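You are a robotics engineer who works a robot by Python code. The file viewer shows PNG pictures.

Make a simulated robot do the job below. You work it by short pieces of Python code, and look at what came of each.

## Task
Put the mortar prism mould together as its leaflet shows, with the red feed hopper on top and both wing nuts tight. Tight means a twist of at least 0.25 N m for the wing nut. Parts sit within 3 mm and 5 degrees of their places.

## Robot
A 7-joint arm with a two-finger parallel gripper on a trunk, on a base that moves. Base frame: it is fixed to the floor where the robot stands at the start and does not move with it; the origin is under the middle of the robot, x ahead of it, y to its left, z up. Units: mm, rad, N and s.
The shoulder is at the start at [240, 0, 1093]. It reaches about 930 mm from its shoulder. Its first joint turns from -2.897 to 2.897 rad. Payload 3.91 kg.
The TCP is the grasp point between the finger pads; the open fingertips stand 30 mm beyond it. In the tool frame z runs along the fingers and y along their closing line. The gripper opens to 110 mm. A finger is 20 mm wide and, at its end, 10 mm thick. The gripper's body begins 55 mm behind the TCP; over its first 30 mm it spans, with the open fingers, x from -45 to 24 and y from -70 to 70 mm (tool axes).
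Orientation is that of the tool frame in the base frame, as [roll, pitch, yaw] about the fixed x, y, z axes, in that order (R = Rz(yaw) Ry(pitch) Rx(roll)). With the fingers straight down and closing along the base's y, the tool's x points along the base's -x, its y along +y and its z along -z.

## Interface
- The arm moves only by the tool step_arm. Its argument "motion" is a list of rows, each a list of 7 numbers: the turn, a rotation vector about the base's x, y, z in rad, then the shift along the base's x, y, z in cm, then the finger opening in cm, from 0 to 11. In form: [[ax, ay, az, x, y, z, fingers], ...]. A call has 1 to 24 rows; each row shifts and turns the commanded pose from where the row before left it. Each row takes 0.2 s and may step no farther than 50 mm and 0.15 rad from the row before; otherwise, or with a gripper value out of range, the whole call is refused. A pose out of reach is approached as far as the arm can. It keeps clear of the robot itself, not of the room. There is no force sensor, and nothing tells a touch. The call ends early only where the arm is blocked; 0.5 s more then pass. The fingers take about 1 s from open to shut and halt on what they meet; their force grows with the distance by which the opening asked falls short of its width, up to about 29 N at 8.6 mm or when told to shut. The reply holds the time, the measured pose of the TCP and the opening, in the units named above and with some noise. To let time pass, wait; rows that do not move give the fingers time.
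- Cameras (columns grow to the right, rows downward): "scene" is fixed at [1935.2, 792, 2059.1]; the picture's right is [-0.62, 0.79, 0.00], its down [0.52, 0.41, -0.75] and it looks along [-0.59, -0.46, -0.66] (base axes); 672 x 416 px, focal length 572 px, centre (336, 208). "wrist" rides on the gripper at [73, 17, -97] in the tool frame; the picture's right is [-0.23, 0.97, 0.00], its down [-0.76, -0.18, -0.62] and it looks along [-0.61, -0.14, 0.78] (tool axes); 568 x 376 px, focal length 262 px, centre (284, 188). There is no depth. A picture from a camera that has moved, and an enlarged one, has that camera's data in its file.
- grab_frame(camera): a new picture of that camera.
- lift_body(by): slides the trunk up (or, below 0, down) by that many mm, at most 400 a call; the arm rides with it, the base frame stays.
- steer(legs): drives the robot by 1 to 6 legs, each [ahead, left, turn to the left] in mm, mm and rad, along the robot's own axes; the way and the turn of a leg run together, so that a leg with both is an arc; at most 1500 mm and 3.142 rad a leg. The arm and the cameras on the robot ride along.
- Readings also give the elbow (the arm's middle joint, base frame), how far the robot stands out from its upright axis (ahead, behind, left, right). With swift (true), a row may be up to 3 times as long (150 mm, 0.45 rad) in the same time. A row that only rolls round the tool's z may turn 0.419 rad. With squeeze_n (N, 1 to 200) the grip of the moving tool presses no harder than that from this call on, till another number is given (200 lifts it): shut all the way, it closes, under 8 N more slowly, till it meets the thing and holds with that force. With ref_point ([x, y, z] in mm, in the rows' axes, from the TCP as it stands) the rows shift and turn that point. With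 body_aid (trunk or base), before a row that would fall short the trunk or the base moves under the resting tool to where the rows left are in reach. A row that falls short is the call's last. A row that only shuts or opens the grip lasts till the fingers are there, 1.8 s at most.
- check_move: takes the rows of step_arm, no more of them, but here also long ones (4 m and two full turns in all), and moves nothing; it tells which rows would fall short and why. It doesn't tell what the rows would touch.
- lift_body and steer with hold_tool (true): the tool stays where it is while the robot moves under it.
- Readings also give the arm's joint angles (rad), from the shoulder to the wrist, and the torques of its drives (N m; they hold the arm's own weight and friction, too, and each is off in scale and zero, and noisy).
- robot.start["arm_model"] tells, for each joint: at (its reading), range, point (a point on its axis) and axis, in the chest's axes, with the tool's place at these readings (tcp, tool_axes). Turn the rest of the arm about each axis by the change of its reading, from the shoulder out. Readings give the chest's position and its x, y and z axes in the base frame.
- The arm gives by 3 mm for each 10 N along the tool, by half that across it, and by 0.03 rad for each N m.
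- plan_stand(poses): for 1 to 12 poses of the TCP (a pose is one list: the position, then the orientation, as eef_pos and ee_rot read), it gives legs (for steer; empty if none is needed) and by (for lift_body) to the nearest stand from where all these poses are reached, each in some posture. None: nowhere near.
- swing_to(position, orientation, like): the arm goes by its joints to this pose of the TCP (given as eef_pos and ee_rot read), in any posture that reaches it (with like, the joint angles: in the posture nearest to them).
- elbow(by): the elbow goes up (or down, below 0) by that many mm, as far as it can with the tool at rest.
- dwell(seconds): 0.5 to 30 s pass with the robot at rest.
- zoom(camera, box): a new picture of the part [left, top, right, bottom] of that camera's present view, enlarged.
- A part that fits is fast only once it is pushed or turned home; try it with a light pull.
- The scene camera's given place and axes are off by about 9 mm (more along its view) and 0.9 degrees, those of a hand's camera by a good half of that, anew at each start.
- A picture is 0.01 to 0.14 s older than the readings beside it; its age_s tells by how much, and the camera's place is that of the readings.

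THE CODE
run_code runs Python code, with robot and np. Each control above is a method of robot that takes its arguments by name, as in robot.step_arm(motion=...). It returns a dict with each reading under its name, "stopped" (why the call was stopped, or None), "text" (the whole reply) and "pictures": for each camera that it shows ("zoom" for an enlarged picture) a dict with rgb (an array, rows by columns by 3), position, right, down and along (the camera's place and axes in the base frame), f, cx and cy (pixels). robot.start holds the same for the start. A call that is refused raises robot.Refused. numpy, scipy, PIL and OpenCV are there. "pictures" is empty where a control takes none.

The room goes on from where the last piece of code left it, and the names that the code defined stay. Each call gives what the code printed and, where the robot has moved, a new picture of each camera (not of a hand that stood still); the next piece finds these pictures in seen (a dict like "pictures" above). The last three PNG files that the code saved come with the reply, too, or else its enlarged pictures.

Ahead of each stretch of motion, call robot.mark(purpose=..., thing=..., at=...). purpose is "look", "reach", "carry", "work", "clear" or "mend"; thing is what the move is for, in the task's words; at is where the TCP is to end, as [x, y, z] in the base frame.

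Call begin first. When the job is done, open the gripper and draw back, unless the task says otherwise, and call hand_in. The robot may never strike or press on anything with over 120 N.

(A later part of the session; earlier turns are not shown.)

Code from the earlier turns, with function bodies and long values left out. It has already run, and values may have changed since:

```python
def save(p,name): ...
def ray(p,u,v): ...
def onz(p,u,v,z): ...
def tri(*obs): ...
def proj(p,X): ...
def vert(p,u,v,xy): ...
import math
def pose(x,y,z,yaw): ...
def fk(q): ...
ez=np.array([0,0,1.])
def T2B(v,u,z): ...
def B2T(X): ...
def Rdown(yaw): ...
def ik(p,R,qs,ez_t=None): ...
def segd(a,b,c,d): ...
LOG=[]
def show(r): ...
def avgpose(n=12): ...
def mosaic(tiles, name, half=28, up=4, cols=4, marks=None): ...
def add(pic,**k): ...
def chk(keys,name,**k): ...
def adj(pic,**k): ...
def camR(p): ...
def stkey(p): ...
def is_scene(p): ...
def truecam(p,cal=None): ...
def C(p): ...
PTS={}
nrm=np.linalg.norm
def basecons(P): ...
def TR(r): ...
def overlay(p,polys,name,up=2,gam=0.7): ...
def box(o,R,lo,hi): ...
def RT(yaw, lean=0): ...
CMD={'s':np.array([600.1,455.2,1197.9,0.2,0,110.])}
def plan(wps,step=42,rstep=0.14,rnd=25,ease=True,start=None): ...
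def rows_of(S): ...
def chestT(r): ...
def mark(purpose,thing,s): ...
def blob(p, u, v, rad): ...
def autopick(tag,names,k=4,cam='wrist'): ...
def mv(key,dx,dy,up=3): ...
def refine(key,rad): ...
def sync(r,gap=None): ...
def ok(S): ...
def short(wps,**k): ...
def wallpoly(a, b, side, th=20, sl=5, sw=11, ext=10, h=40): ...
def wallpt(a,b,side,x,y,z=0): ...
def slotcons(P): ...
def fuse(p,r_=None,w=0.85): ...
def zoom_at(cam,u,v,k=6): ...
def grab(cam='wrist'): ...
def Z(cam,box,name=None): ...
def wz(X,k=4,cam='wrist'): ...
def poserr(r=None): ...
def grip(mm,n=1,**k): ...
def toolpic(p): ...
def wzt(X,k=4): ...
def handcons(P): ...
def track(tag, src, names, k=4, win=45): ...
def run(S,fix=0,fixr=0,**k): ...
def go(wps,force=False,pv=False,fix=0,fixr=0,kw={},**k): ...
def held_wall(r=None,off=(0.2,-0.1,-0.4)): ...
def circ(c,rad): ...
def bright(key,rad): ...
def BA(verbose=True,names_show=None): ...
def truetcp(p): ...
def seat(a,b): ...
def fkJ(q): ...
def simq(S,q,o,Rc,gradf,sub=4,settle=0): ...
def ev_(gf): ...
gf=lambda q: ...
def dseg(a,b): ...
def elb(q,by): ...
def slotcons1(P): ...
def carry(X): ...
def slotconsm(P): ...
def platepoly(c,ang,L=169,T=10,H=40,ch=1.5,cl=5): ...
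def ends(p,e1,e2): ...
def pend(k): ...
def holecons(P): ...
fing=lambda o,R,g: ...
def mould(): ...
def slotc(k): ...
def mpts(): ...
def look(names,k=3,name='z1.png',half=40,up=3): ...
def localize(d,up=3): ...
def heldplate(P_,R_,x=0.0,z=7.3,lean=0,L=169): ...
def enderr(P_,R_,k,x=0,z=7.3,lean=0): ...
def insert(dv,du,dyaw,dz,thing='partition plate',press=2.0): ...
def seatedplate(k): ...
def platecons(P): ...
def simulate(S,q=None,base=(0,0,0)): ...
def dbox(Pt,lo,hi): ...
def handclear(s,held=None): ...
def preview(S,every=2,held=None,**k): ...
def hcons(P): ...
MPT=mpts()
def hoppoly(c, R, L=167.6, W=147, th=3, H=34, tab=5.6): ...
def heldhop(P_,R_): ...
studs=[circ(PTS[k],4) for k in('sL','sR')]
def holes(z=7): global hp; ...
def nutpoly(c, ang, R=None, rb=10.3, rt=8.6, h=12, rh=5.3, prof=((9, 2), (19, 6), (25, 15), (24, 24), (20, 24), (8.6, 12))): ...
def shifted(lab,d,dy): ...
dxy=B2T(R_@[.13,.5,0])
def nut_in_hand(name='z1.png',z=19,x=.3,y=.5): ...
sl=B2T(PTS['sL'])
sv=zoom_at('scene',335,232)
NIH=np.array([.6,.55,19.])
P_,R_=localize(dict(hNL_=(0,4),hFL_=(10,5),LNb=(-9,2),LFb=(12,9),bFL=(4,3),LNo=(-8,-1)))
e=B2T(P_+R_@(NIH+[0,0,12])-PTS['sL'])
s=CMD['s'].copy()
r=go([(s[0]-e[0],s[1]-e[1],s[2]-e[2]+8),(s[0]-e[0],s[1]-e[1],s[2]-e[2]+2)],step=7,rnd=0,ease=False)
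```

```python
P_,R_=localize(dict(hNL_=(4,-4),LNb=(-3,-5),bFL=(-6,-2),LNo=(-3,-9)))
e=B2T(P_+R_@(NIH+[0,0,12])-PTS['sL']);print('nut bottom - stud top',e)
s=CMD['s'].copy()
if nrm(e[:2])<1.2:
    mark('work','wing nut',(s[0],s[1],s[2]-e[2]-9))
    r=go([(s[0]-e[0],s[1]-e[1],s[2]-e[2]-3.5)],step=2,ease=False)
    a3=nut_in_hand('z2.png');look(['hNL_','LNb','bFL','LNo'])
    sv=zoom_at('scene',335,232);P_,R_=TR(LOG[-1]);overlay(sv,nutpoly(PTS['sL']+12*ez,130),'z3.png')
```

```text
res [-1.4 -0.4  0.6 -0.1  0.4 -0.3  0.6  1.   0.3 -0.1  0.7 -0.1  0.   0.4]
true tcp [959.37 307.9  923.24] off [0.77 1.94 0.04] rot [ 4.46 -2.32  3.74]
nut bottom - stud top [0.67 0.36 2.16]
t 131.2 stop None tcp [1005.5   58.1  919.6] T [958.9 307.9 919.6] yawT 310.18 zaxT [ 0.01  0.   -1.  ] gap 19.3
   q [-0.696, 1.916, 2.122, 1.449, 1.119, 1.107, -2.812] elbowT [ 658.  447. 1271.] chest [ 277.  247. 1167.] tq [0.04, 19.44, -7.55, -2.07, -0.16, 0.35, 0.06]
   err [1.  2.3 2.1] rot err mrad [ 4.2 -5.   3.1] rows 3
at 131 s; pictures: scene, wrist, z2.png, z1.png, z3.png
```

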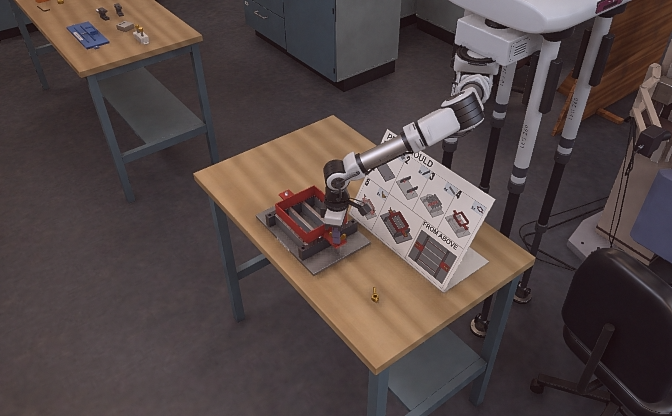

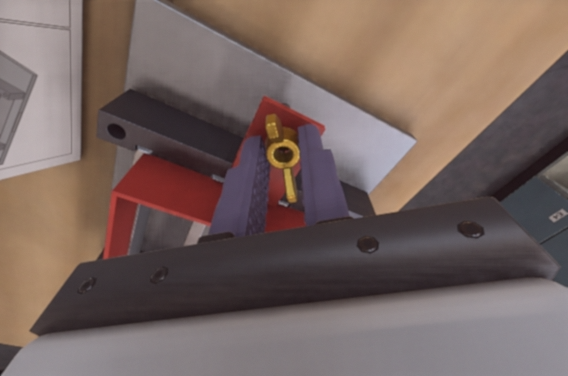

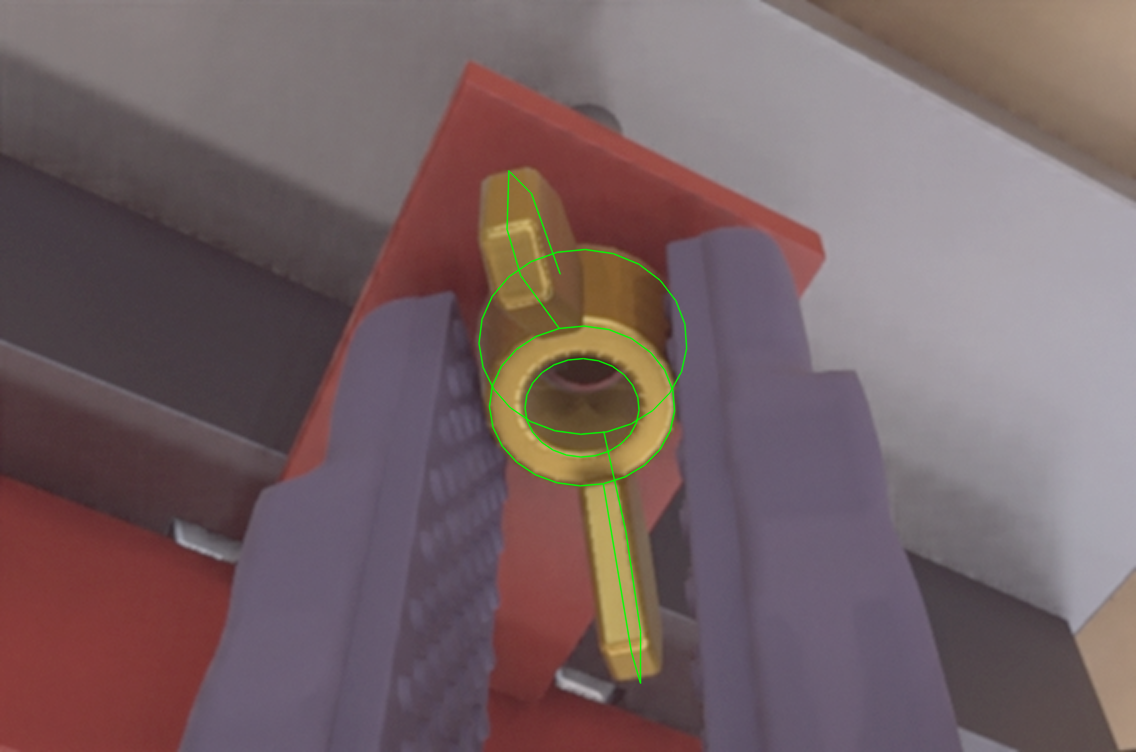

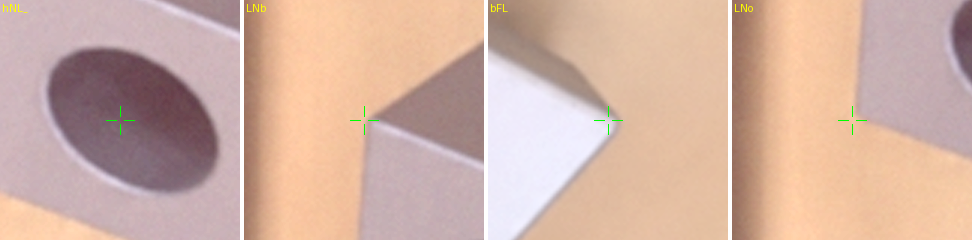

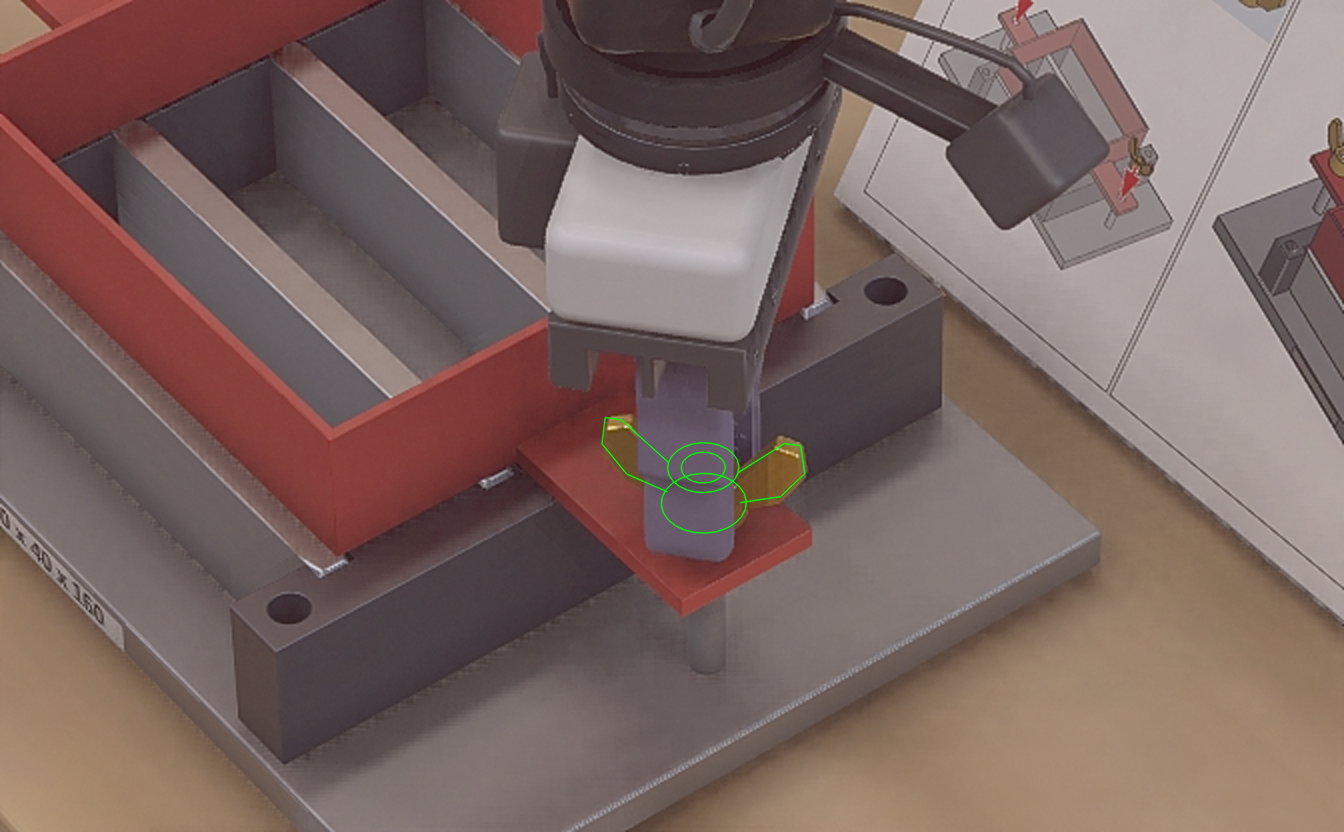

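```python
P_,R_=localize(dict(hNL_=(12,1),LNb=(4,0),bFL=(14,2),LNo=(3,-1)))
print('nut bottom - stud top',B2T(P_+R_@(NIH+[0,0,12])-PTS['sL']))
def rollrows(deg,gap,stepr=.40,ease=True):
    a=math.radians(abs(deg));n=int(math.ceil(a/stepr))
    while True:
        w=np.ones(n)
        if ease and n>=4: w[0]=.6;w[-1]=.5
        if a*w.max()/w.sum()<=stepr+1e-9: break
        n+=1
    return [[0,0,float(math.copysign(a,deg)*x/w.sum()),0,0,0,gap/10] for x in w]
def act(rows,**k):
    r=robot.step_arm(motion=rows,**k);A=np.array(rows);s=CMD['s'];s[:3]+=B2T(A[:,3:6].sum(0))*10;s[3]+=math.degrees(A[:,2].sum());s[5]=A[-1,6]*10;show(r)
    if r['stopped'] or 'out of reach' in r['text']: print('STOPPED',r['text'])
    ep,er=poserr(r);print('   err',B2T(ep).round(1),'rot err mrad',(B2T(er)*1000).round(1));return r
r=act(rollrows(-300,0,.3))
a3=nut_in_hand('z2.png')
sv=zoom_at('scene',335,232);overlay(sv,nutpoly(PTS['sL']+12*ez,CMD['s'][3]),'z3.png')
```

```text
res [-1.5 -0.2  0.7 -0.1 -0.4 -0.3  0.8  0.4 -0.8 -0.4 -0.8  0.   0.3  0. ]
true tcp [958.63 307.3  919.01] off [0.7  1.7  1.46] rot [ 4.35 -4.28  3.28]
nut bottom - stud top [-0.   -0.24 -2.08]
t 135.3 stop None tcp [1006.2   58.1  918.4] T [959.6 308.1 918.4] yawT 10.16 zaxT [ 0.01  0.   -1.  ] gap 19.1
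   q [-0.805, 1.662, 1.787, 1.45, 1.459, 1.367, 2.344] elbowT [ 648.  485. 1194.] chest [ 277.  248. 1167.] tq [0.84, 18.47, -9.05, 1.85, -0.74, 0.35, 0.06]
   err [1.7 2.5 0.9] rot err mrad [ 1.5 -4.8  2.9]
at 135 s; pictures: scene, wrist, z2.png, z3.png
```

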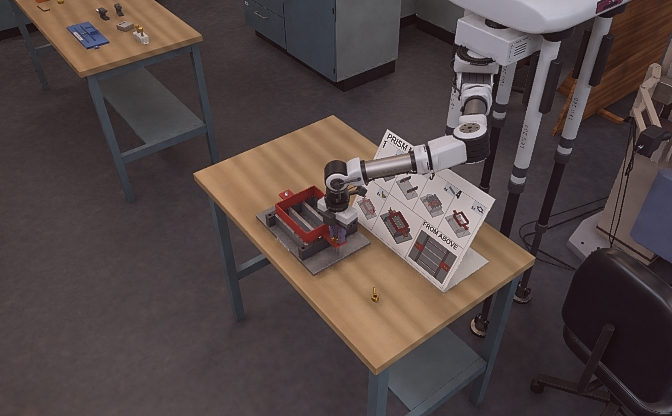

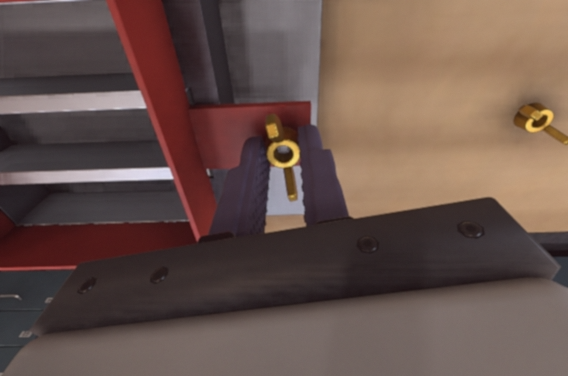

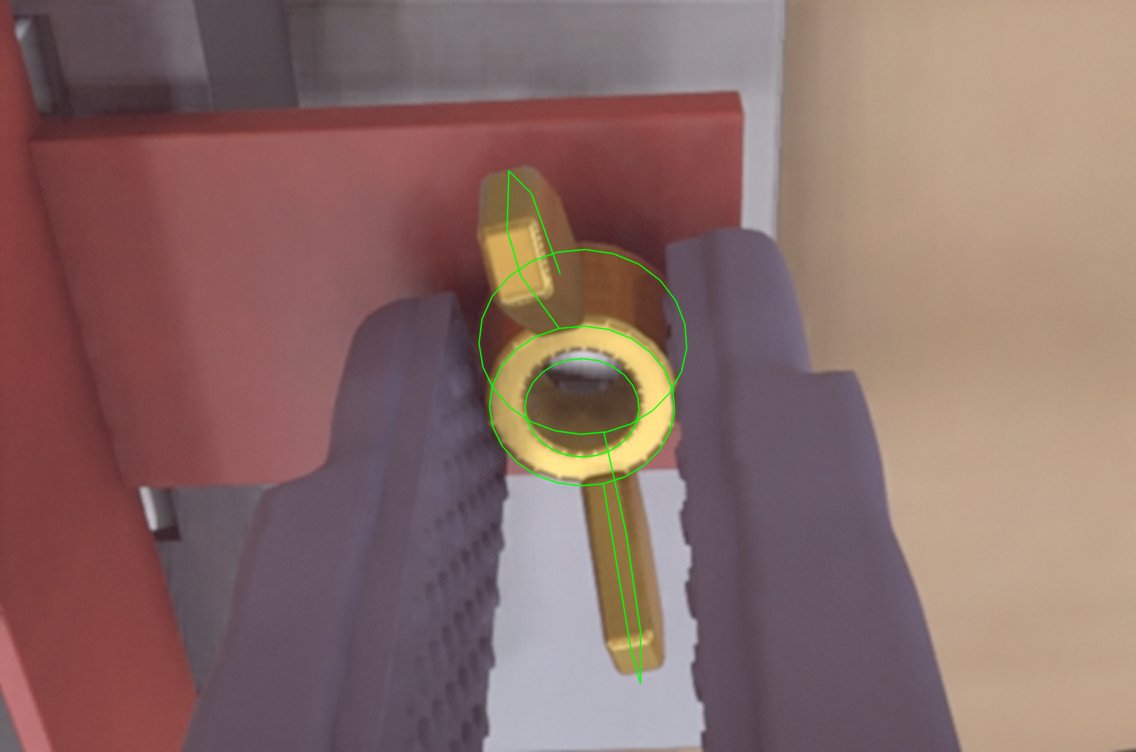

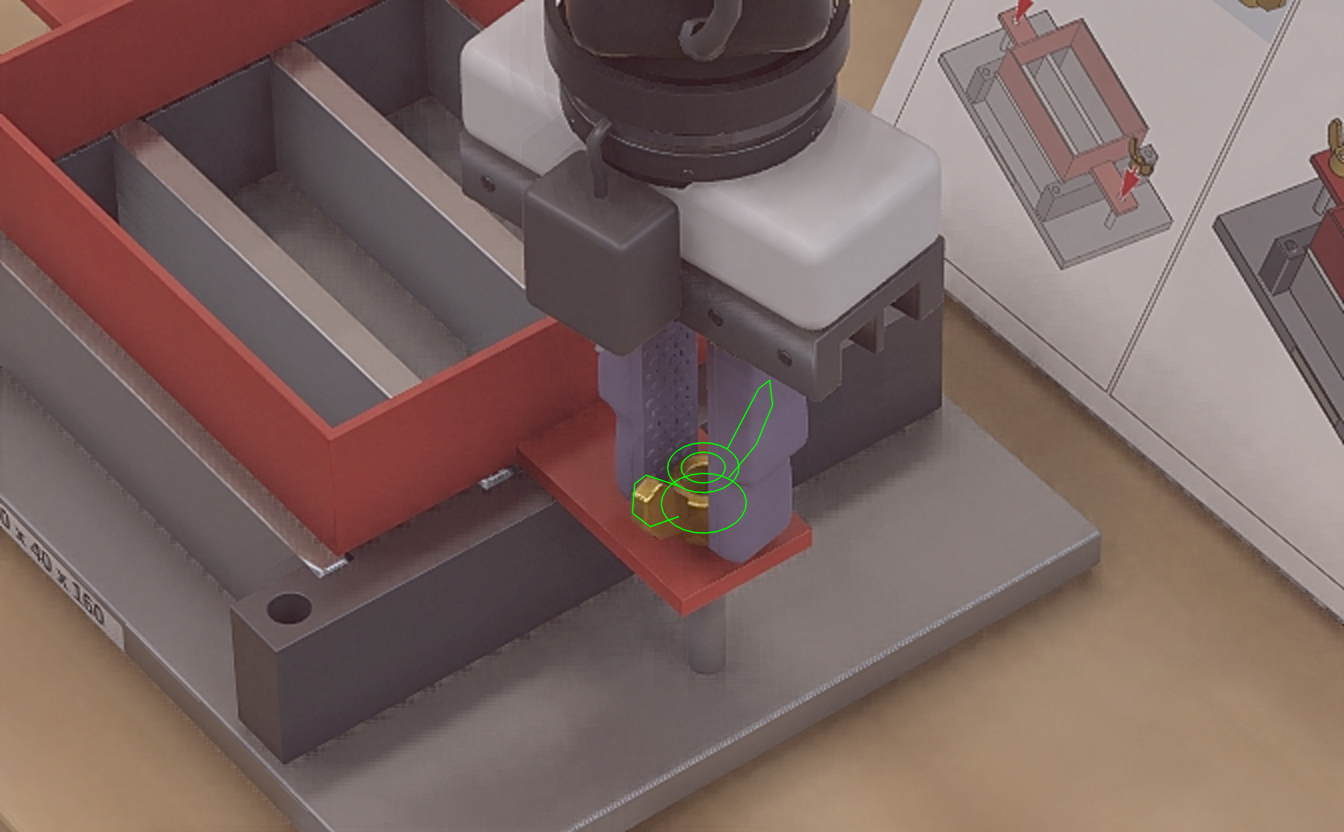

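```python
def rollS(s,yaws,stepd=22):
    out=[np.array(s,float)]
    for y in yaws:
        a=out[-1].copy()
        if y is None: out+=[a.copy()]*3;continue
        n=int(math.ceil(abs(y-a[3])/stepd))
        for i in range(1,n+1): b=a.copy();b[3]=a[3]+(y-a[3])*i/n;out.append(b)
    return np.array(out)
s=CMD['s'].copy();s[2]=914
preview(rollS(CMD['s'],[None]),0)
preview(rollS(s,[None,280,None,10,None,280,None,10]),0)
preview(rollS(s,[None,190,None,45,None,315,None,45,None,315,None,45])[:],0)
S=rollS(s,[None,190,None,45,None,315,None,45,None,315,None,45]);o=simulate(S);print([round(min(x[3],x[4])) for x in o])
print(np.array([x[1][6] for x in o]).min())
look(['n2','hNL_','hFL_','LFo'])
```

```text
min clearance up/fore/hand [38, 60, 121] end q [-0.8   1.66  1.78  1.45  1.45  1.37  2.35] elb [ 650.  483. 1190.]
min clearance up/fore/hand [33, 53, 118] end q [-0.8   1.64  1.77  1.45  1.47  1.38  2.34] elb [ 650.  484. 1183.]
min clearance up/fore/hand [37, 58, 118] end q [-0.8   1.67  1.8   1.45  1.44  1.36  1.74] elb [ 650.  482. 1191.]
[37, 37, 37, 39, 42, 44, 47, 51, 54, 58, 62, 67, 67, 67, 67, 62, 58, 53, 50, 46, 43, 40, 40, 40, 40, 43, 46, 49, 53, 57, 61, 66, 71, 76, 82, 88, 94, 104, 106, 107, 108, 99, 90, 83, 77, 71, 66, 61, 57, 52, 49, 45, 42, 39, 39, 39, 39, 42, 45, 48, 52, 56, 60, 64, 69, 75, 80, 86, 93, 103, 105, 107, 108, 99, 90, 83, 77, 71, 66, 61, 57, 52, 49, 45, 42, 39, 39]
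-2.90912628100209
at 135 s; pictures: z1.png
```

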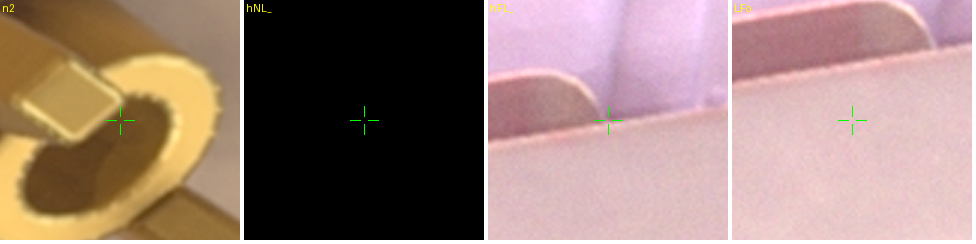

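```python
def back(deg=270,dz=0,gap=58):
    rows=[[0,0,0,0,0,0,gap/10]]
    if dz: rows+=[[0,0,0,0,0,dz/10,gap/10]]
    return act(rows+rollrows(deg,gap,.415))
def nutview(stud,ang,depth,name='z3.png'):
    p=wz(PTS[stud],6,'scene');u,v=proj(C(p),PTS[stud]+5*ez);q=dict(p);u0,v0=int(u)-70,int(v)-60
    q['rgb']=np.asarray(p['rgb'])[v0:v0+110,u0:u0+140];q['cx']=p['cx']-u0;q['cy']=p['cy']-v0
    overlay(q,nutpoly(PTS[stud]+(12-depth)*ez,ang),name,up=6);return p
def wristnut(stud,ang,depth,name='z2.png'):
    p=Z('wrist',[200,70,380,220]);overlay(p,nutpoly(PTS[stud]+(12-depth)*ez,ang),name);return p
r=back(270,dz=-4.5)
nutview('sL',10,3.5);wristnut('sL',10,3.5);
```

```text
t 139.3 stop None tcp [1005.2   57.6  913.6] T [958.8 307.4 913.6] yawT 280.44 zaxT [ 0.01  0.   -1.  ] gap 58.3
   q [-0.731, 1.852, 2.042, 1.45, 1.21, 1.155, -2.323] elbowT [ 658.  459. 1250.] chest [ 277.  247. 1167.] tq [-0.12, 20.53, -7.82, -2.11, 0.12, 0.16, 0.07]
   err [0.9 1.8 0.6] rot err mrad [ 2.  -5.3  7.7]
at 139 s; pictures: scene, wrist, z3.png, z2.png
```

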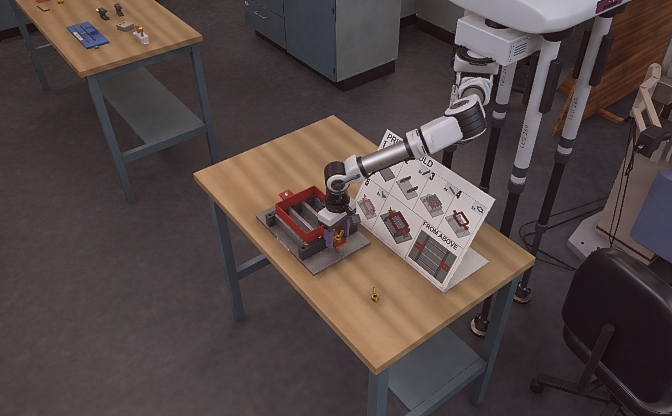

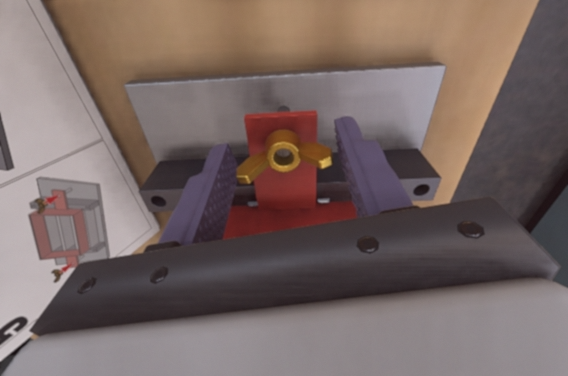

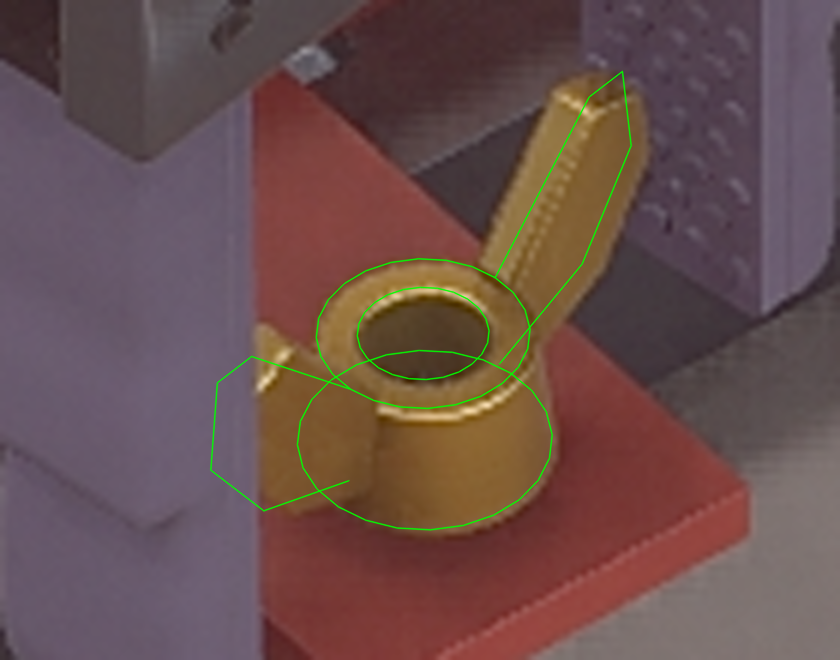

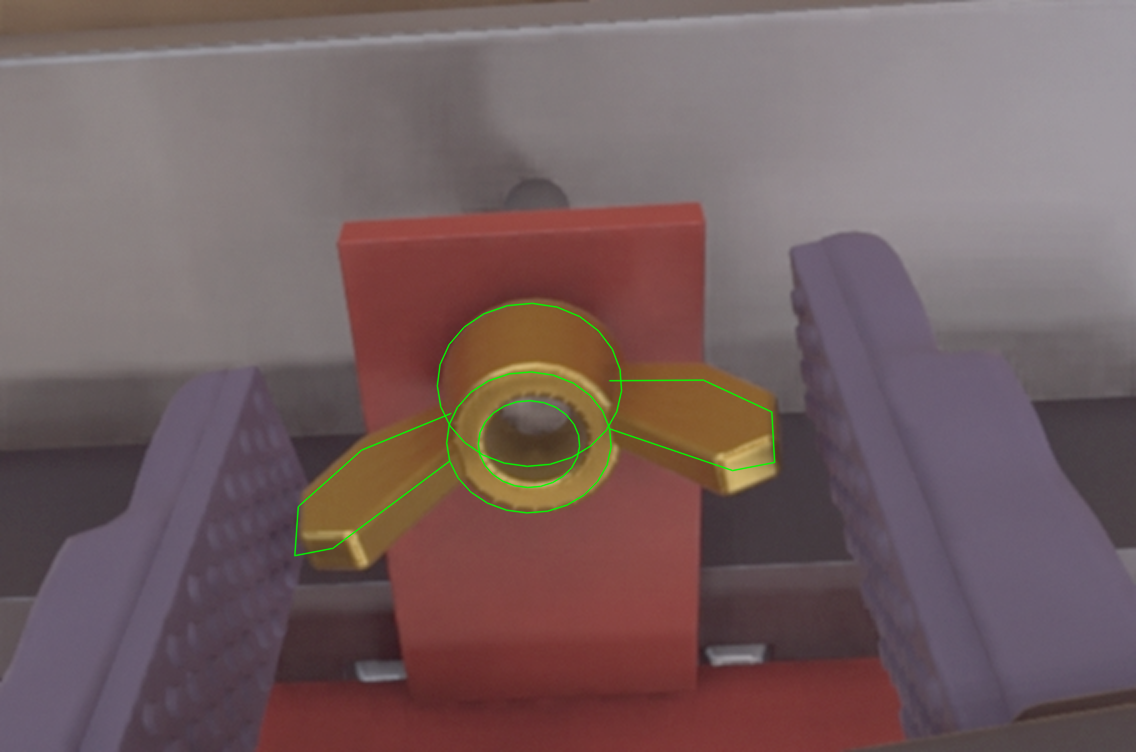

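```python
def stroke(deg=270,stepr=.40,close=True):
    return act(([[0,0,0,0,0,0,0]] if close else [])+rollrows(-deg,0,stepr))
r=stroke(270)
p_end=Z('wrist',[200,70,380,220],'z1.png')
if 44<r['finger_gap']<54 and abs(r['joint torques'][6])<.25:
    r=back(270)
nutview('sL',100,5.2);wristnut('sL',100,5.2);
```

```text
t 143.0 stop None tcp [1006.6   60.   912.8] T [959.5 310.1 912.8] yawT 10.51 zaxT [ 0.    0.01 -1.  ] gap 48.5
   q [-0.801, 1.649, 1.789, 1.445, 1.47, 1.367, 2.342] elbowT [ 649.  483. 1192.] chest [ 278.  248. 1167.] tq [0.78, 19.25, -9.82, 1.51, -0.73, 0.55, 0.09]
   err [ 1.6  4.4 -0.2] rot err mrad [ 5.2 -3.1  8.9]
t 146.4 stop None tcp [1003.3   58.9  912.7] T [956.6 308.2 912.7] yawT 280.55 zaxT [ 0. -0. -1.] gap 57.5
   q [-0.735, 1.845, 2.033, 1.45, 1.215, 1.164, -2.323] elbowT [ 658.  462. 1251.] chest [ 277.  248. 1167.] tq [0.05, 20.14, -7.67, -2.05, 0.09, 0.21, 0.12]
   err [-1.3  2.6 -0.3] rot err mrad [-0.9 -0.8  9.7]
at 146 s; pictures: scene, wrist, z1.png, z3.png, z2.png
```

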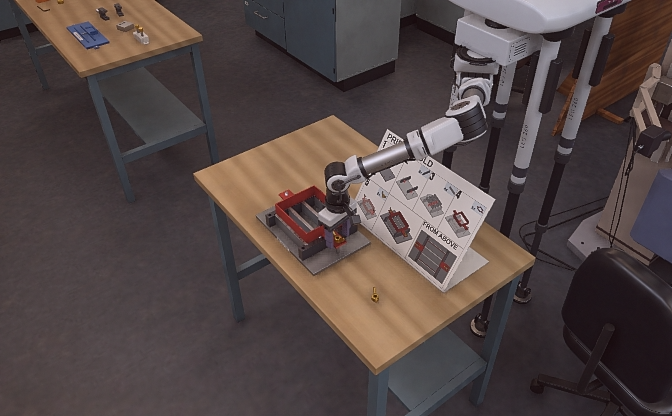

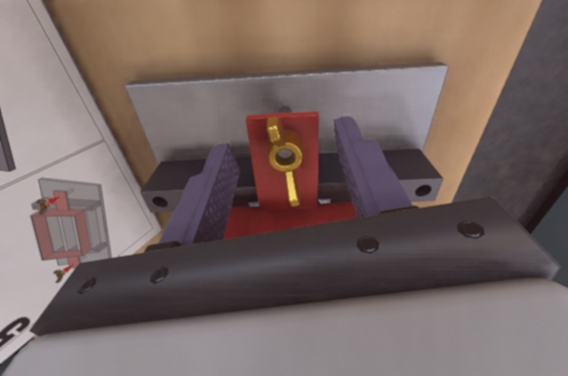

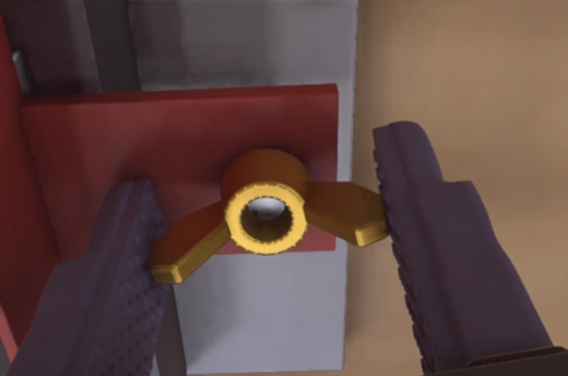

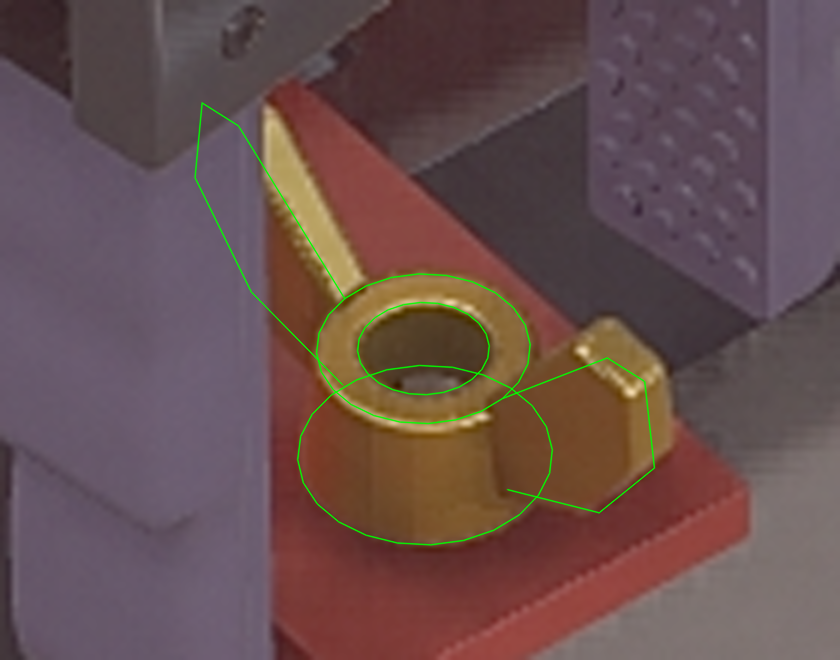

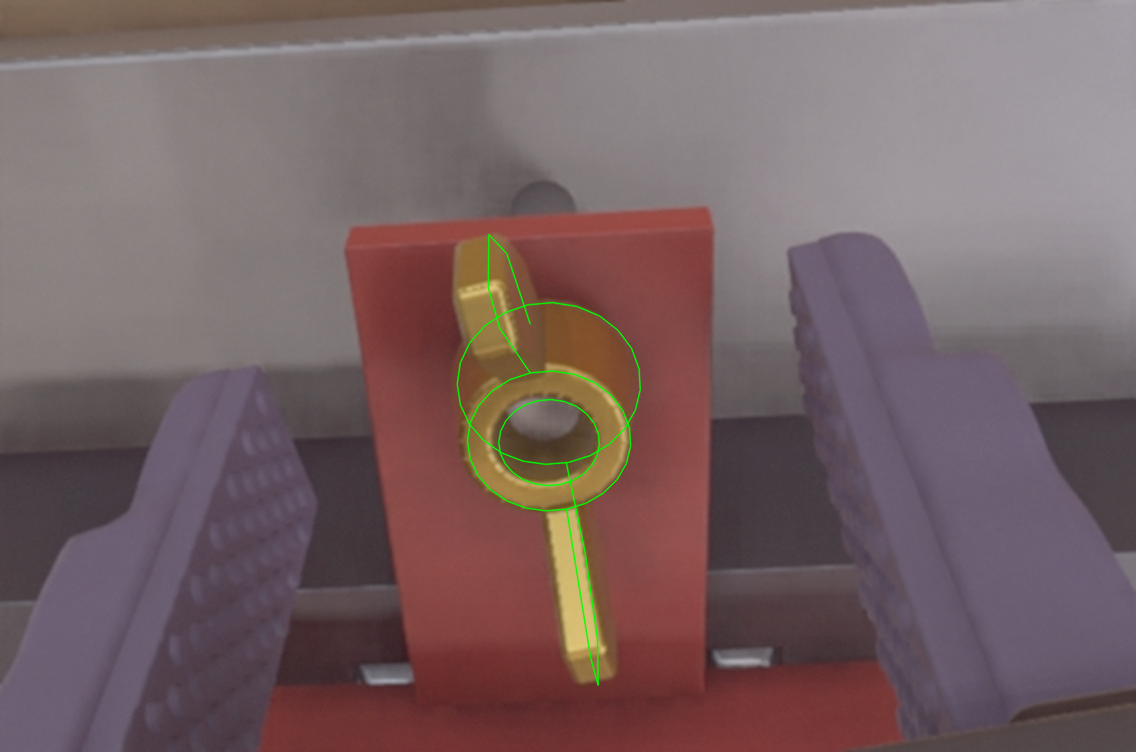

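```python
for i in range(2):
    r=stroke(270)
    if abs(r['joint torques'][6]-.07)>.17 or r['stopped'] or abs(B2T(poserr()[1])[2])>.02: print('resistance');break
    r=back(270)
nutview('sL',100,7.5);wristnut('sL',100,7.5);
```

```text
t 150.3 stop None tcp [1005.9   58.8  912.2] T [959.2 308.7 912.2] yawT 10.28 zaxT [ 0.  0. -1.] gap 19.7
   q [-0.805, 1.648, 1.787, 1.449, 1.471, 1.365, 2.34] elbowT [ 649.  485. 1188.] chest [ 277.  248. 1167.] tq [0.32, 20.09, -9.41, 1.38, -0.57, 0.41, 0.1]
   err [ 1.2  3.1 -0.8] rot err mrad [ 4.4 -4.3  4.9]
t 153.9 stop None tcp [1004.    57.8  912.3] T [957.6 307.3 912.3] yawT 280.32 zaxT [ 0. -0. -1.] gap 57.7
   q [-0.738, 1.84, 2.026, 1.452, 1.223, 1.168, -2.327] elbowT [ 657.  464. 1249.] chest [ 277.  247. 1167.] tq [-0.26, 20.74, -7.82, -2.15, 0.16, 0.22, 0.08]
   err [-0.4  1.7 -0.7] rot err mrad [-2.5 -3.1  5.7]
t 157.6 stop None tcp [1005.6   58.7  912.3] T [958.9 308.5 912.3] yawT 10.22 zaxT [ 0.  0. -1.] gap 48.7
   q [-0.803, 1.646, 1.784, 1.445, 1.475, 1.368, 2.342] elbowT [ 650.  486. 1188.] chest [ 279.  247. 1167.] tq [-0.14, 20.2, -8.65, 2.29, -0.8, 1.0, 0.1]
   err [ 1.   2.9 -0.7] rot err mrad [ 4.1 -2.3  3.9]
t 161.3 stop None tcp [1006.4   57.6  913.4] T [959.9 307.7 913.4] yawT 280.67 zaxT [ 0.01  0.   -1.  ] gap 57.5
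   q [-0.74, 1.836, 2.021, 1.45, 1.232, 1.171, -2.332] elbowT [ 656.  464. 1244.] chest [ 278.  247. 1167.] tq [-0.95, 20.86, -7.87, -1.73, 0.21, 0.09, 0.07]
   err [2.  2.1 0.4] rot err mrad [ 1.  -5.5 11.7]
at 161 s; pictures: scene, wrist, z3.png, z2.png
```

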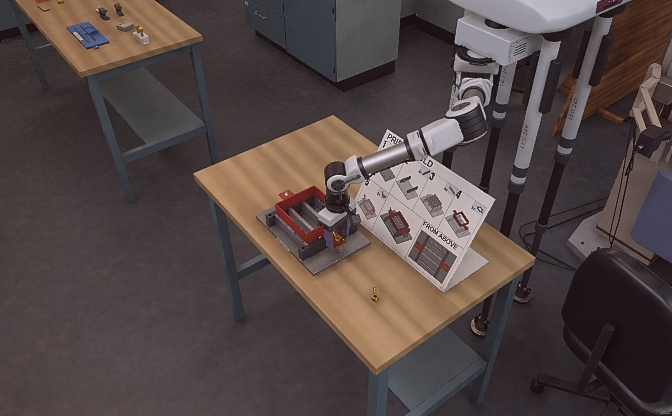

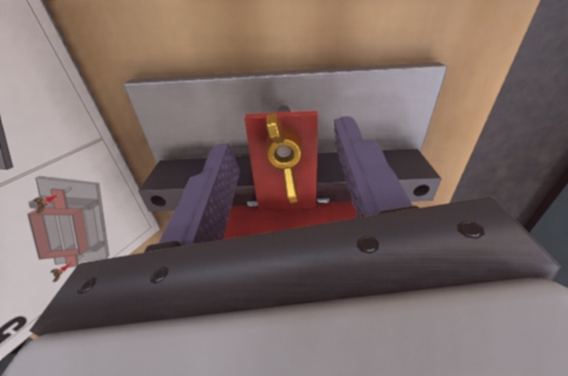

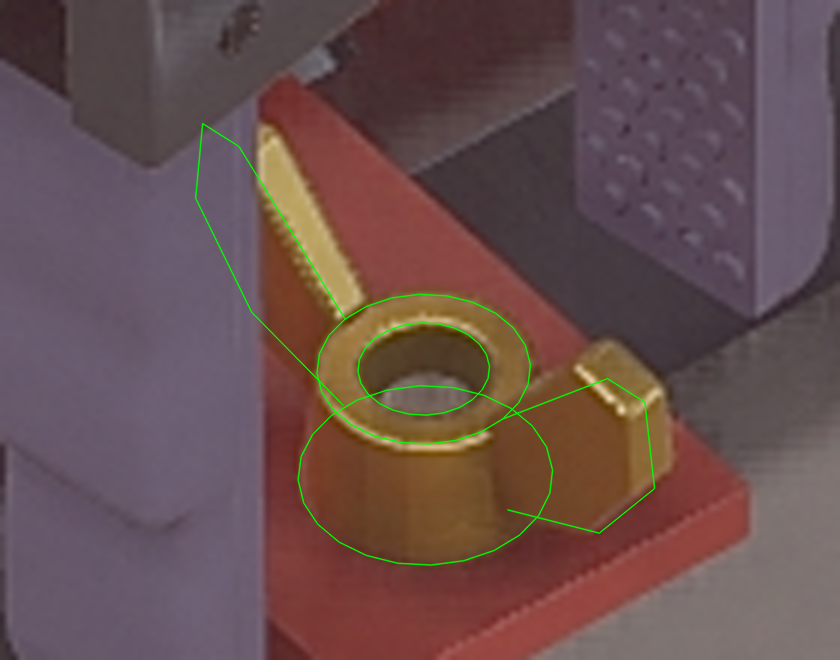

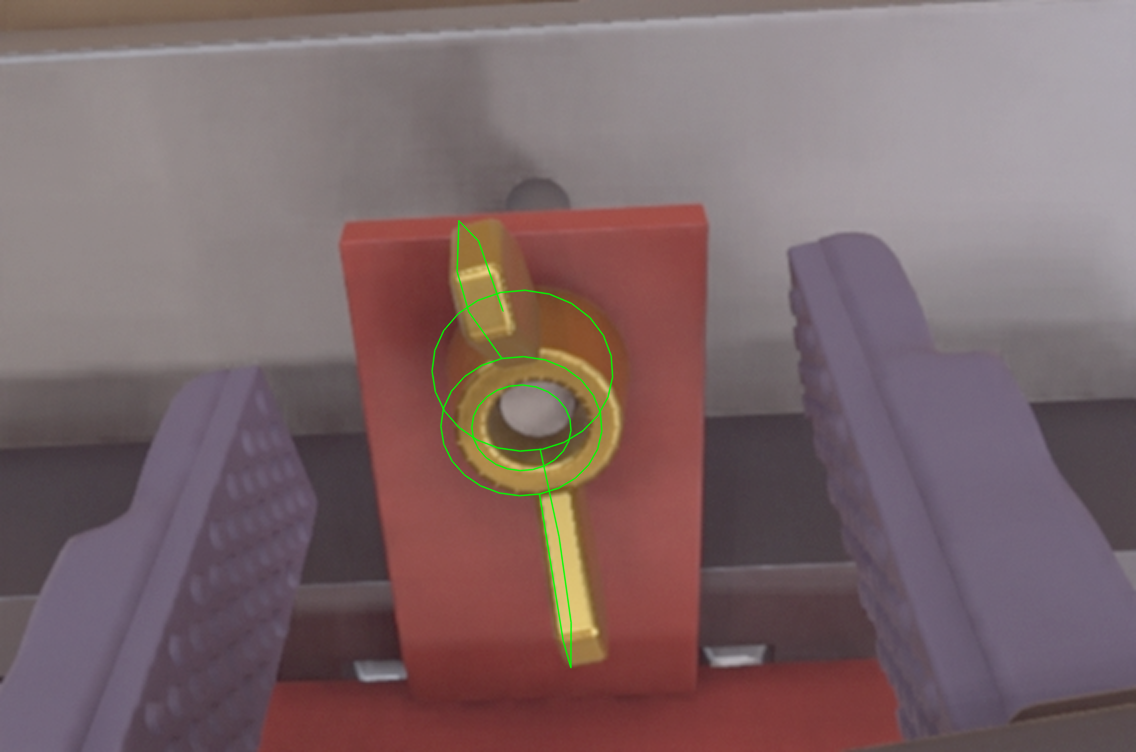

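```python
def tq(): return LOG[-1]['joint torques'][6],B2T(poserr()[1])[2]
r=stroke(210)
for d in (30,30):
    t7,ye=tq()
    if abs(t7-.08)>.15 or ye>.018: break
    r=stroke(d,.27,close=False)
print(tq());a3=nut_in_hand('z2.png',z=20)
```

```text
t 165.1 stop None tcp [1005.2   59.8  912.3] T [958.2 309.5 912.3] yawT 69.93 zaxT [-0.  0. -1.] gap 19.1
   q [-0.796, 1.672, 1.813, 1.443, 1.44, 1.347, 1.306] elbowT [ 651.  483. 1194.] chest [ 278.  247. 1167.] tq [1.23, 18.54, -9.35, 1.25, -0.86, 0.33, 0.12]
   err [ 0.3  3.9 -0.7] rot err mrad [ 3.1  2.7 -1.1]
t 166.1 stop None tcp [1005.3   59.7  912.3] T [958.4 309.4 912.3] yawT 40.31 zaxT [ 0.  0. -1.] gap 19.1
   q [-0.801, 1.656, 1.796, 1.445, 1.457, 1.36, 1.82] elbowT [ 651.  484. 1189.] chest [ 279.  247. 1167.] tq [1.19, 20.69, -9.79, 1.56, -0.76, 0.25, 0.01]
   err [ 0.4  3.8 -0.7] rot err mrad [ 2.5 -0.5  5.5]
t 166.9 stop None tcp [1005.2   59.4  912.2] T [958.3 309.1 912.2] yawT 10.22 zaxT [ 0.  0. -1.] gap 19.1
   q [-0.805, 1.646, 1.782, 1.447, 1.473, 1.37, 2.344] elbowT [ 648.  484. 1185.] chest [ 278.  247. 1167.] tq [0.62, 20.06, -9.6, 0.87, -0.42, 0.35, 0.13]
   err [ 0.4  3.5 -0.8] rot err mrad [ 3.1 -2.5  3.9]
(0.13, np.float64(0.00387830511507181))
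at 167 s; pictures: scene, wrist, z2.png
```

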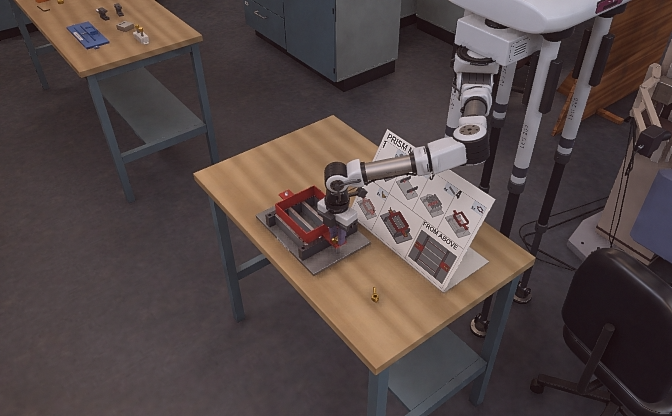

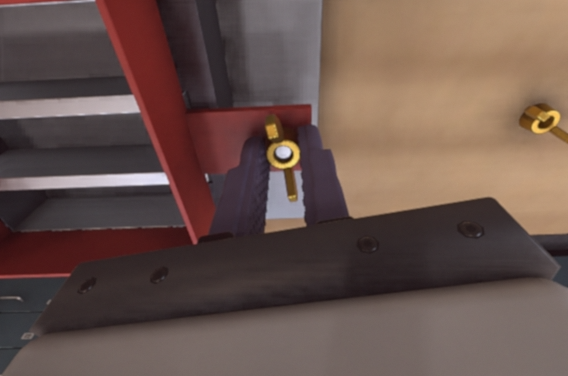

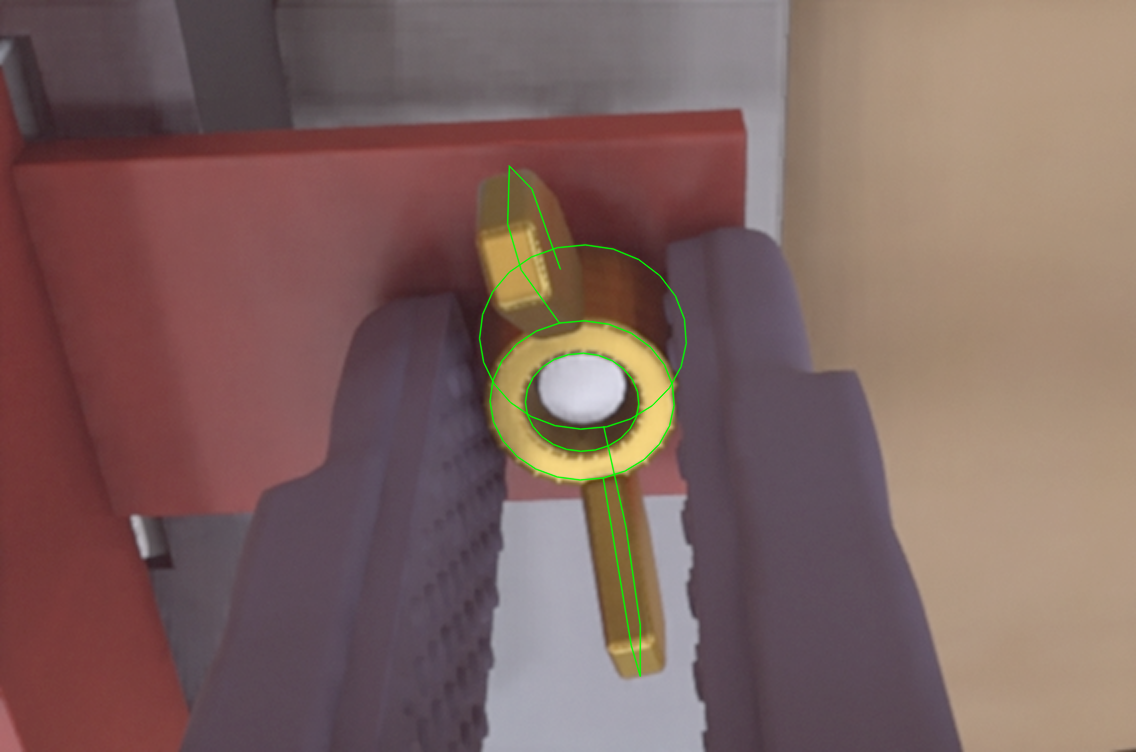

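```python
r=back(270)
nutview('sL',10,8.6)
r=act([[0,0,0,0,0,0,0]]+rollrows(-50,0,.3),squeeze_n=18)
while CMD['s'][3]>25:
    t7,ye=tq()
    if abs(t7-.08)>.15 or ye>.018: break
    r=act([[0,0,-math.radians(18),0,0,0,0]])
print(tq(),CMD['s']);p_end=Z('wrist',[200,70,380,220],'z1.png')
```

```text
t 170.8 stop None tcp [1002.7   57.6  912.5] T [956.4 306.8 912.5] yawT 280.67 zaxT [ 0.01  0.   -1.  ] gap 58.2
   q [-0.742, 1.834, 2.019, 1.456, 1.236, 1.171, -2.337] elbowT [ 653.  461. 1247.] chest [ 278.  247. 1167.] tq [-0.57, 20.65, -8.31, -1.63, 0.24, 0.04, 0.1]
   err [-1.6  1.1 -0.5] rot err mrad [ 0.8 -4.5 11.7]
t 172.7 stop None tcp [1005.3   58.5  912.1] T [958.7 308.3 912.1] yawT 230.48 zaxT [ 0.01  0.   -1.  ] gap 48.5
   q [-0.764, 1.785, 1.953, 1.456, 1.304, 1.222, -1.478] elbowT [ 651.  469. 1231.] chest [ 278.  247. 1167.] tq [0.45, 20.4, -9.67, -0.56, -0.23, 0.22, 0.09]
   err [ 0.7  2.7 -0.9] rot err mrad [ 1.8 -8.8  8.3]
t 173.2 stop None tcp [1005.1   58.8  912.1] T [958.4 308.5 912.1] yawT 212.54 zaxT [ 0.01 -0.   -1.  ] gap 48.5
   q [-0.773, 1.77, 1.932, 1.457, 1.325, 1.236, -1.169] elbowT [ 655.  478. 1222.] chest [ 279.  247. 1167.] tq [1.14, 19.4, -9.71, -0.1, -0.46, 0.17, 0.18]
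   err [ 0.5  2.9 -0.9] rot err mrad [-2.1 -7.2  9.5]
t 173.8 stop None tcp [1005.1   59.   912.1] T [958.3 308.7 912.1] yawT 194.55 zaxT [ 0.01  0.   -1.  ] gap 48.5
   q [-0.778, 1.754, 1.913, 1.456, 1.344, 1.255, -0.86] elbowT [ 651.  475. 1221.] chest [ 278.  247. 1167.] tq [1.64, 19.74, -9.78, 0.03, -0.51, 0.1, 0.19]
   err [ 0.4  3.1 -0.9] rot err mrad [ 0.9 -6.   9.7]
t 174.7 stop None tcp [1005.    59.2  912.3] T [958.2 308.9 912.3] yawT 176.33 zaxT [-0. -0. -1.] gap 48.5
   q [-0.78, 1.737, 1.894, 1.447, 1.356, 1.276, -0.539] elbowT [ 654.  475. 1212.] chest [ 278.  247. 1167.] tq [2.82, 20.06, -10.8, -0.05, -0.44, -0.33, 0.2]
   err [ 0.3  3.3 -0.7] rot err mrad [-2.5  1.2  5.8]
t 175.3 stop None tcp [1005.2   59.5  912.3] T [958.3 309.2 912.3] yawT 158.51 zaxT [-0.  0. -1.] gap 48.5
   q [-0.782, 1.724, 1.88, 1.445, 1.372, 1.293, -0.229] elbowT [ 650.  478. 1211.] chest [ 278.  247. 1167.] tq [2.26, 19.9, -10.56, 0.05, -0.44, -0.26, 0.18]
   err [ 0.4  3.6 -0.7] rot err mrad [1.7 2.6 9. ]
t 175.9 stop None tcp [1005.4   59.7  912.2] T [958.5 309.5 912.2] yawT 140.70 zaxT [ 0.  0. -1.] gap 48.5
   q [-0.789, 1.712, 1.864, 1.447, 1.389, 1.304, 0.08] elbowT [ 651.  479. 1209.] chest [ 278.  247. 1167.] tq [1.95, 19.72, -10.35, 0.26, -0.56, -0.17, 0.22]
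   err [ 0.5  3.9 -0.8] rot err mrad [ 0.5 -0.4 12.1]
t 176.5 stop None tcp [1005.8   60.7  912.8] T [958.6 310.5 912.8] yawT 122.70 zaxT [-0.  0. -1.] gap 48.5
   q [-0.789, 1.702, 1.852, 1.445, 1.403, 1.316, 0.389] elbowT [ 653.  481. 1205.] chest [ 278.  247. 1167.] tq [2.06, 19.96, -10.66, 0.17, -0.43, -0.18, 0.19]
   err [ 0.7  4.9 -0.2] rot err mrad [ 3.9  3.2 12.3]
t 177.2 stop None tcp [1006.    60.7  912.9] T [958.8 310.6 912.9] yawT 104.43 zaxT [ 0.  0. -1.] gap 49.2
   q [-0.796, 1.689, 1.836, 1.449, 1.419, 1.325, 0.705] elbowT [ 654.  482. 1203.] chest [ 279.  247. 1167.] tq [2.24, 19.56, -10.32, 1.48, -0.86, 0.06, 0.19]
   err [ 0.8  5.  -0.1] rot err mrad [ 1.4 -1.3  7.4]
t 178.0 stop None tcp [1006.3   60.7  912.8] T [959.1 310.7 912.8] yawT 86.38 zaxT [ 0.  0. -1.] gap 48.9
   q [-0.798, 1.679, 1.824, 1.447, 1.429, 1.335, 1.021] elbowT [ 651.  485. 1196.] chest [ 279.  247. 1167.] tq [1.56, 19.67, -9.17, 1.7, -0.85, 0.46, 0.21]
   err [ 1.1  5.1 -0.2] rot err mrad [ 1.  -0.7  6.6]
t 178.5 stop None tcp [1005.9   59.5  914.2] T [959.  309.4 914.2] yawT 68.62 zaxT [ 0.  0. -1.] gap 48.9
   q [-0.799, 1.672, 1.815, 1.447, 1.442, 1.342, 1.328] elbowT [ 653.  482. 1196.] chest [ 279.  247. 1167.] tq [1.42, 19.14, -9.48, 1.79, -0.89, 0.53, 0.19]
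   err [1.1 3.8 1.2] rot err mrad [ 3.5 -2.  10.8]
t 179.3 stop None tcp [1004.9   57.4  913. ] T [958.5 307.1 913. ] yawT 50.11 zaxT [-0. -0. -1.] gap 47.0
   q [-0.801, 1.662, 1.801, 1.447, 1.447, 1.354, 1.651] elbowT [ 650.  483. 1188.] chest [ 278.  247. 1167.] tq [-0.38, 19.47, -9.25, -0.23, 0.02, 0.17, 0.08]
   err [ 0.6  1.5 -0. ] rot err mrad [-1.9  2.4  1.9]
t 180.5 stop None tcp [1005.2   58.7  912.7] T [958.5 308.4 912.7] yawT 31.95 zaxT [-0.  0. -1.] gap 20.8
   q [-0.801, 1.655, 1.794, 1.449, 1.461, 1.363, 1.963] elbowT [ 653.  484. 1193.] chest [ 278.  247. 1167.] tq [0.78, 19.59, -9.27, 0.58, -0.24, 0.07, 0.01]
   err [ 0.6  2.8 -0.3] rot err mrad [ 2.7  0.5 -0.9]
t 181.2 stop None tcp [1004.4   58.3  914.2] T [957.8 307.9 914.2] yawT 14.46 zaxT [ 0.  0. -1.] gap 18.8
   q [-0.803, 1.649, 1.785, 1.447, 1.468, 1.372, 2.271] elbowT [ 651.  486. 1187.] chest [ 277.  247. 1168.] tq [1.48, 19.51, -9.31, -0.02, -0.06, -0.43, 0.1]
   err [-0.1  2.3  1.2] rot err mrad [ 4.  -1.1  8.1]
(0.1, np.float64(0.008064832426836067)) [957.93 305.6  913.05  14.     0.     0.  ]
at 181 s; pictures: scene, wrist, z3.png, z1.png
```

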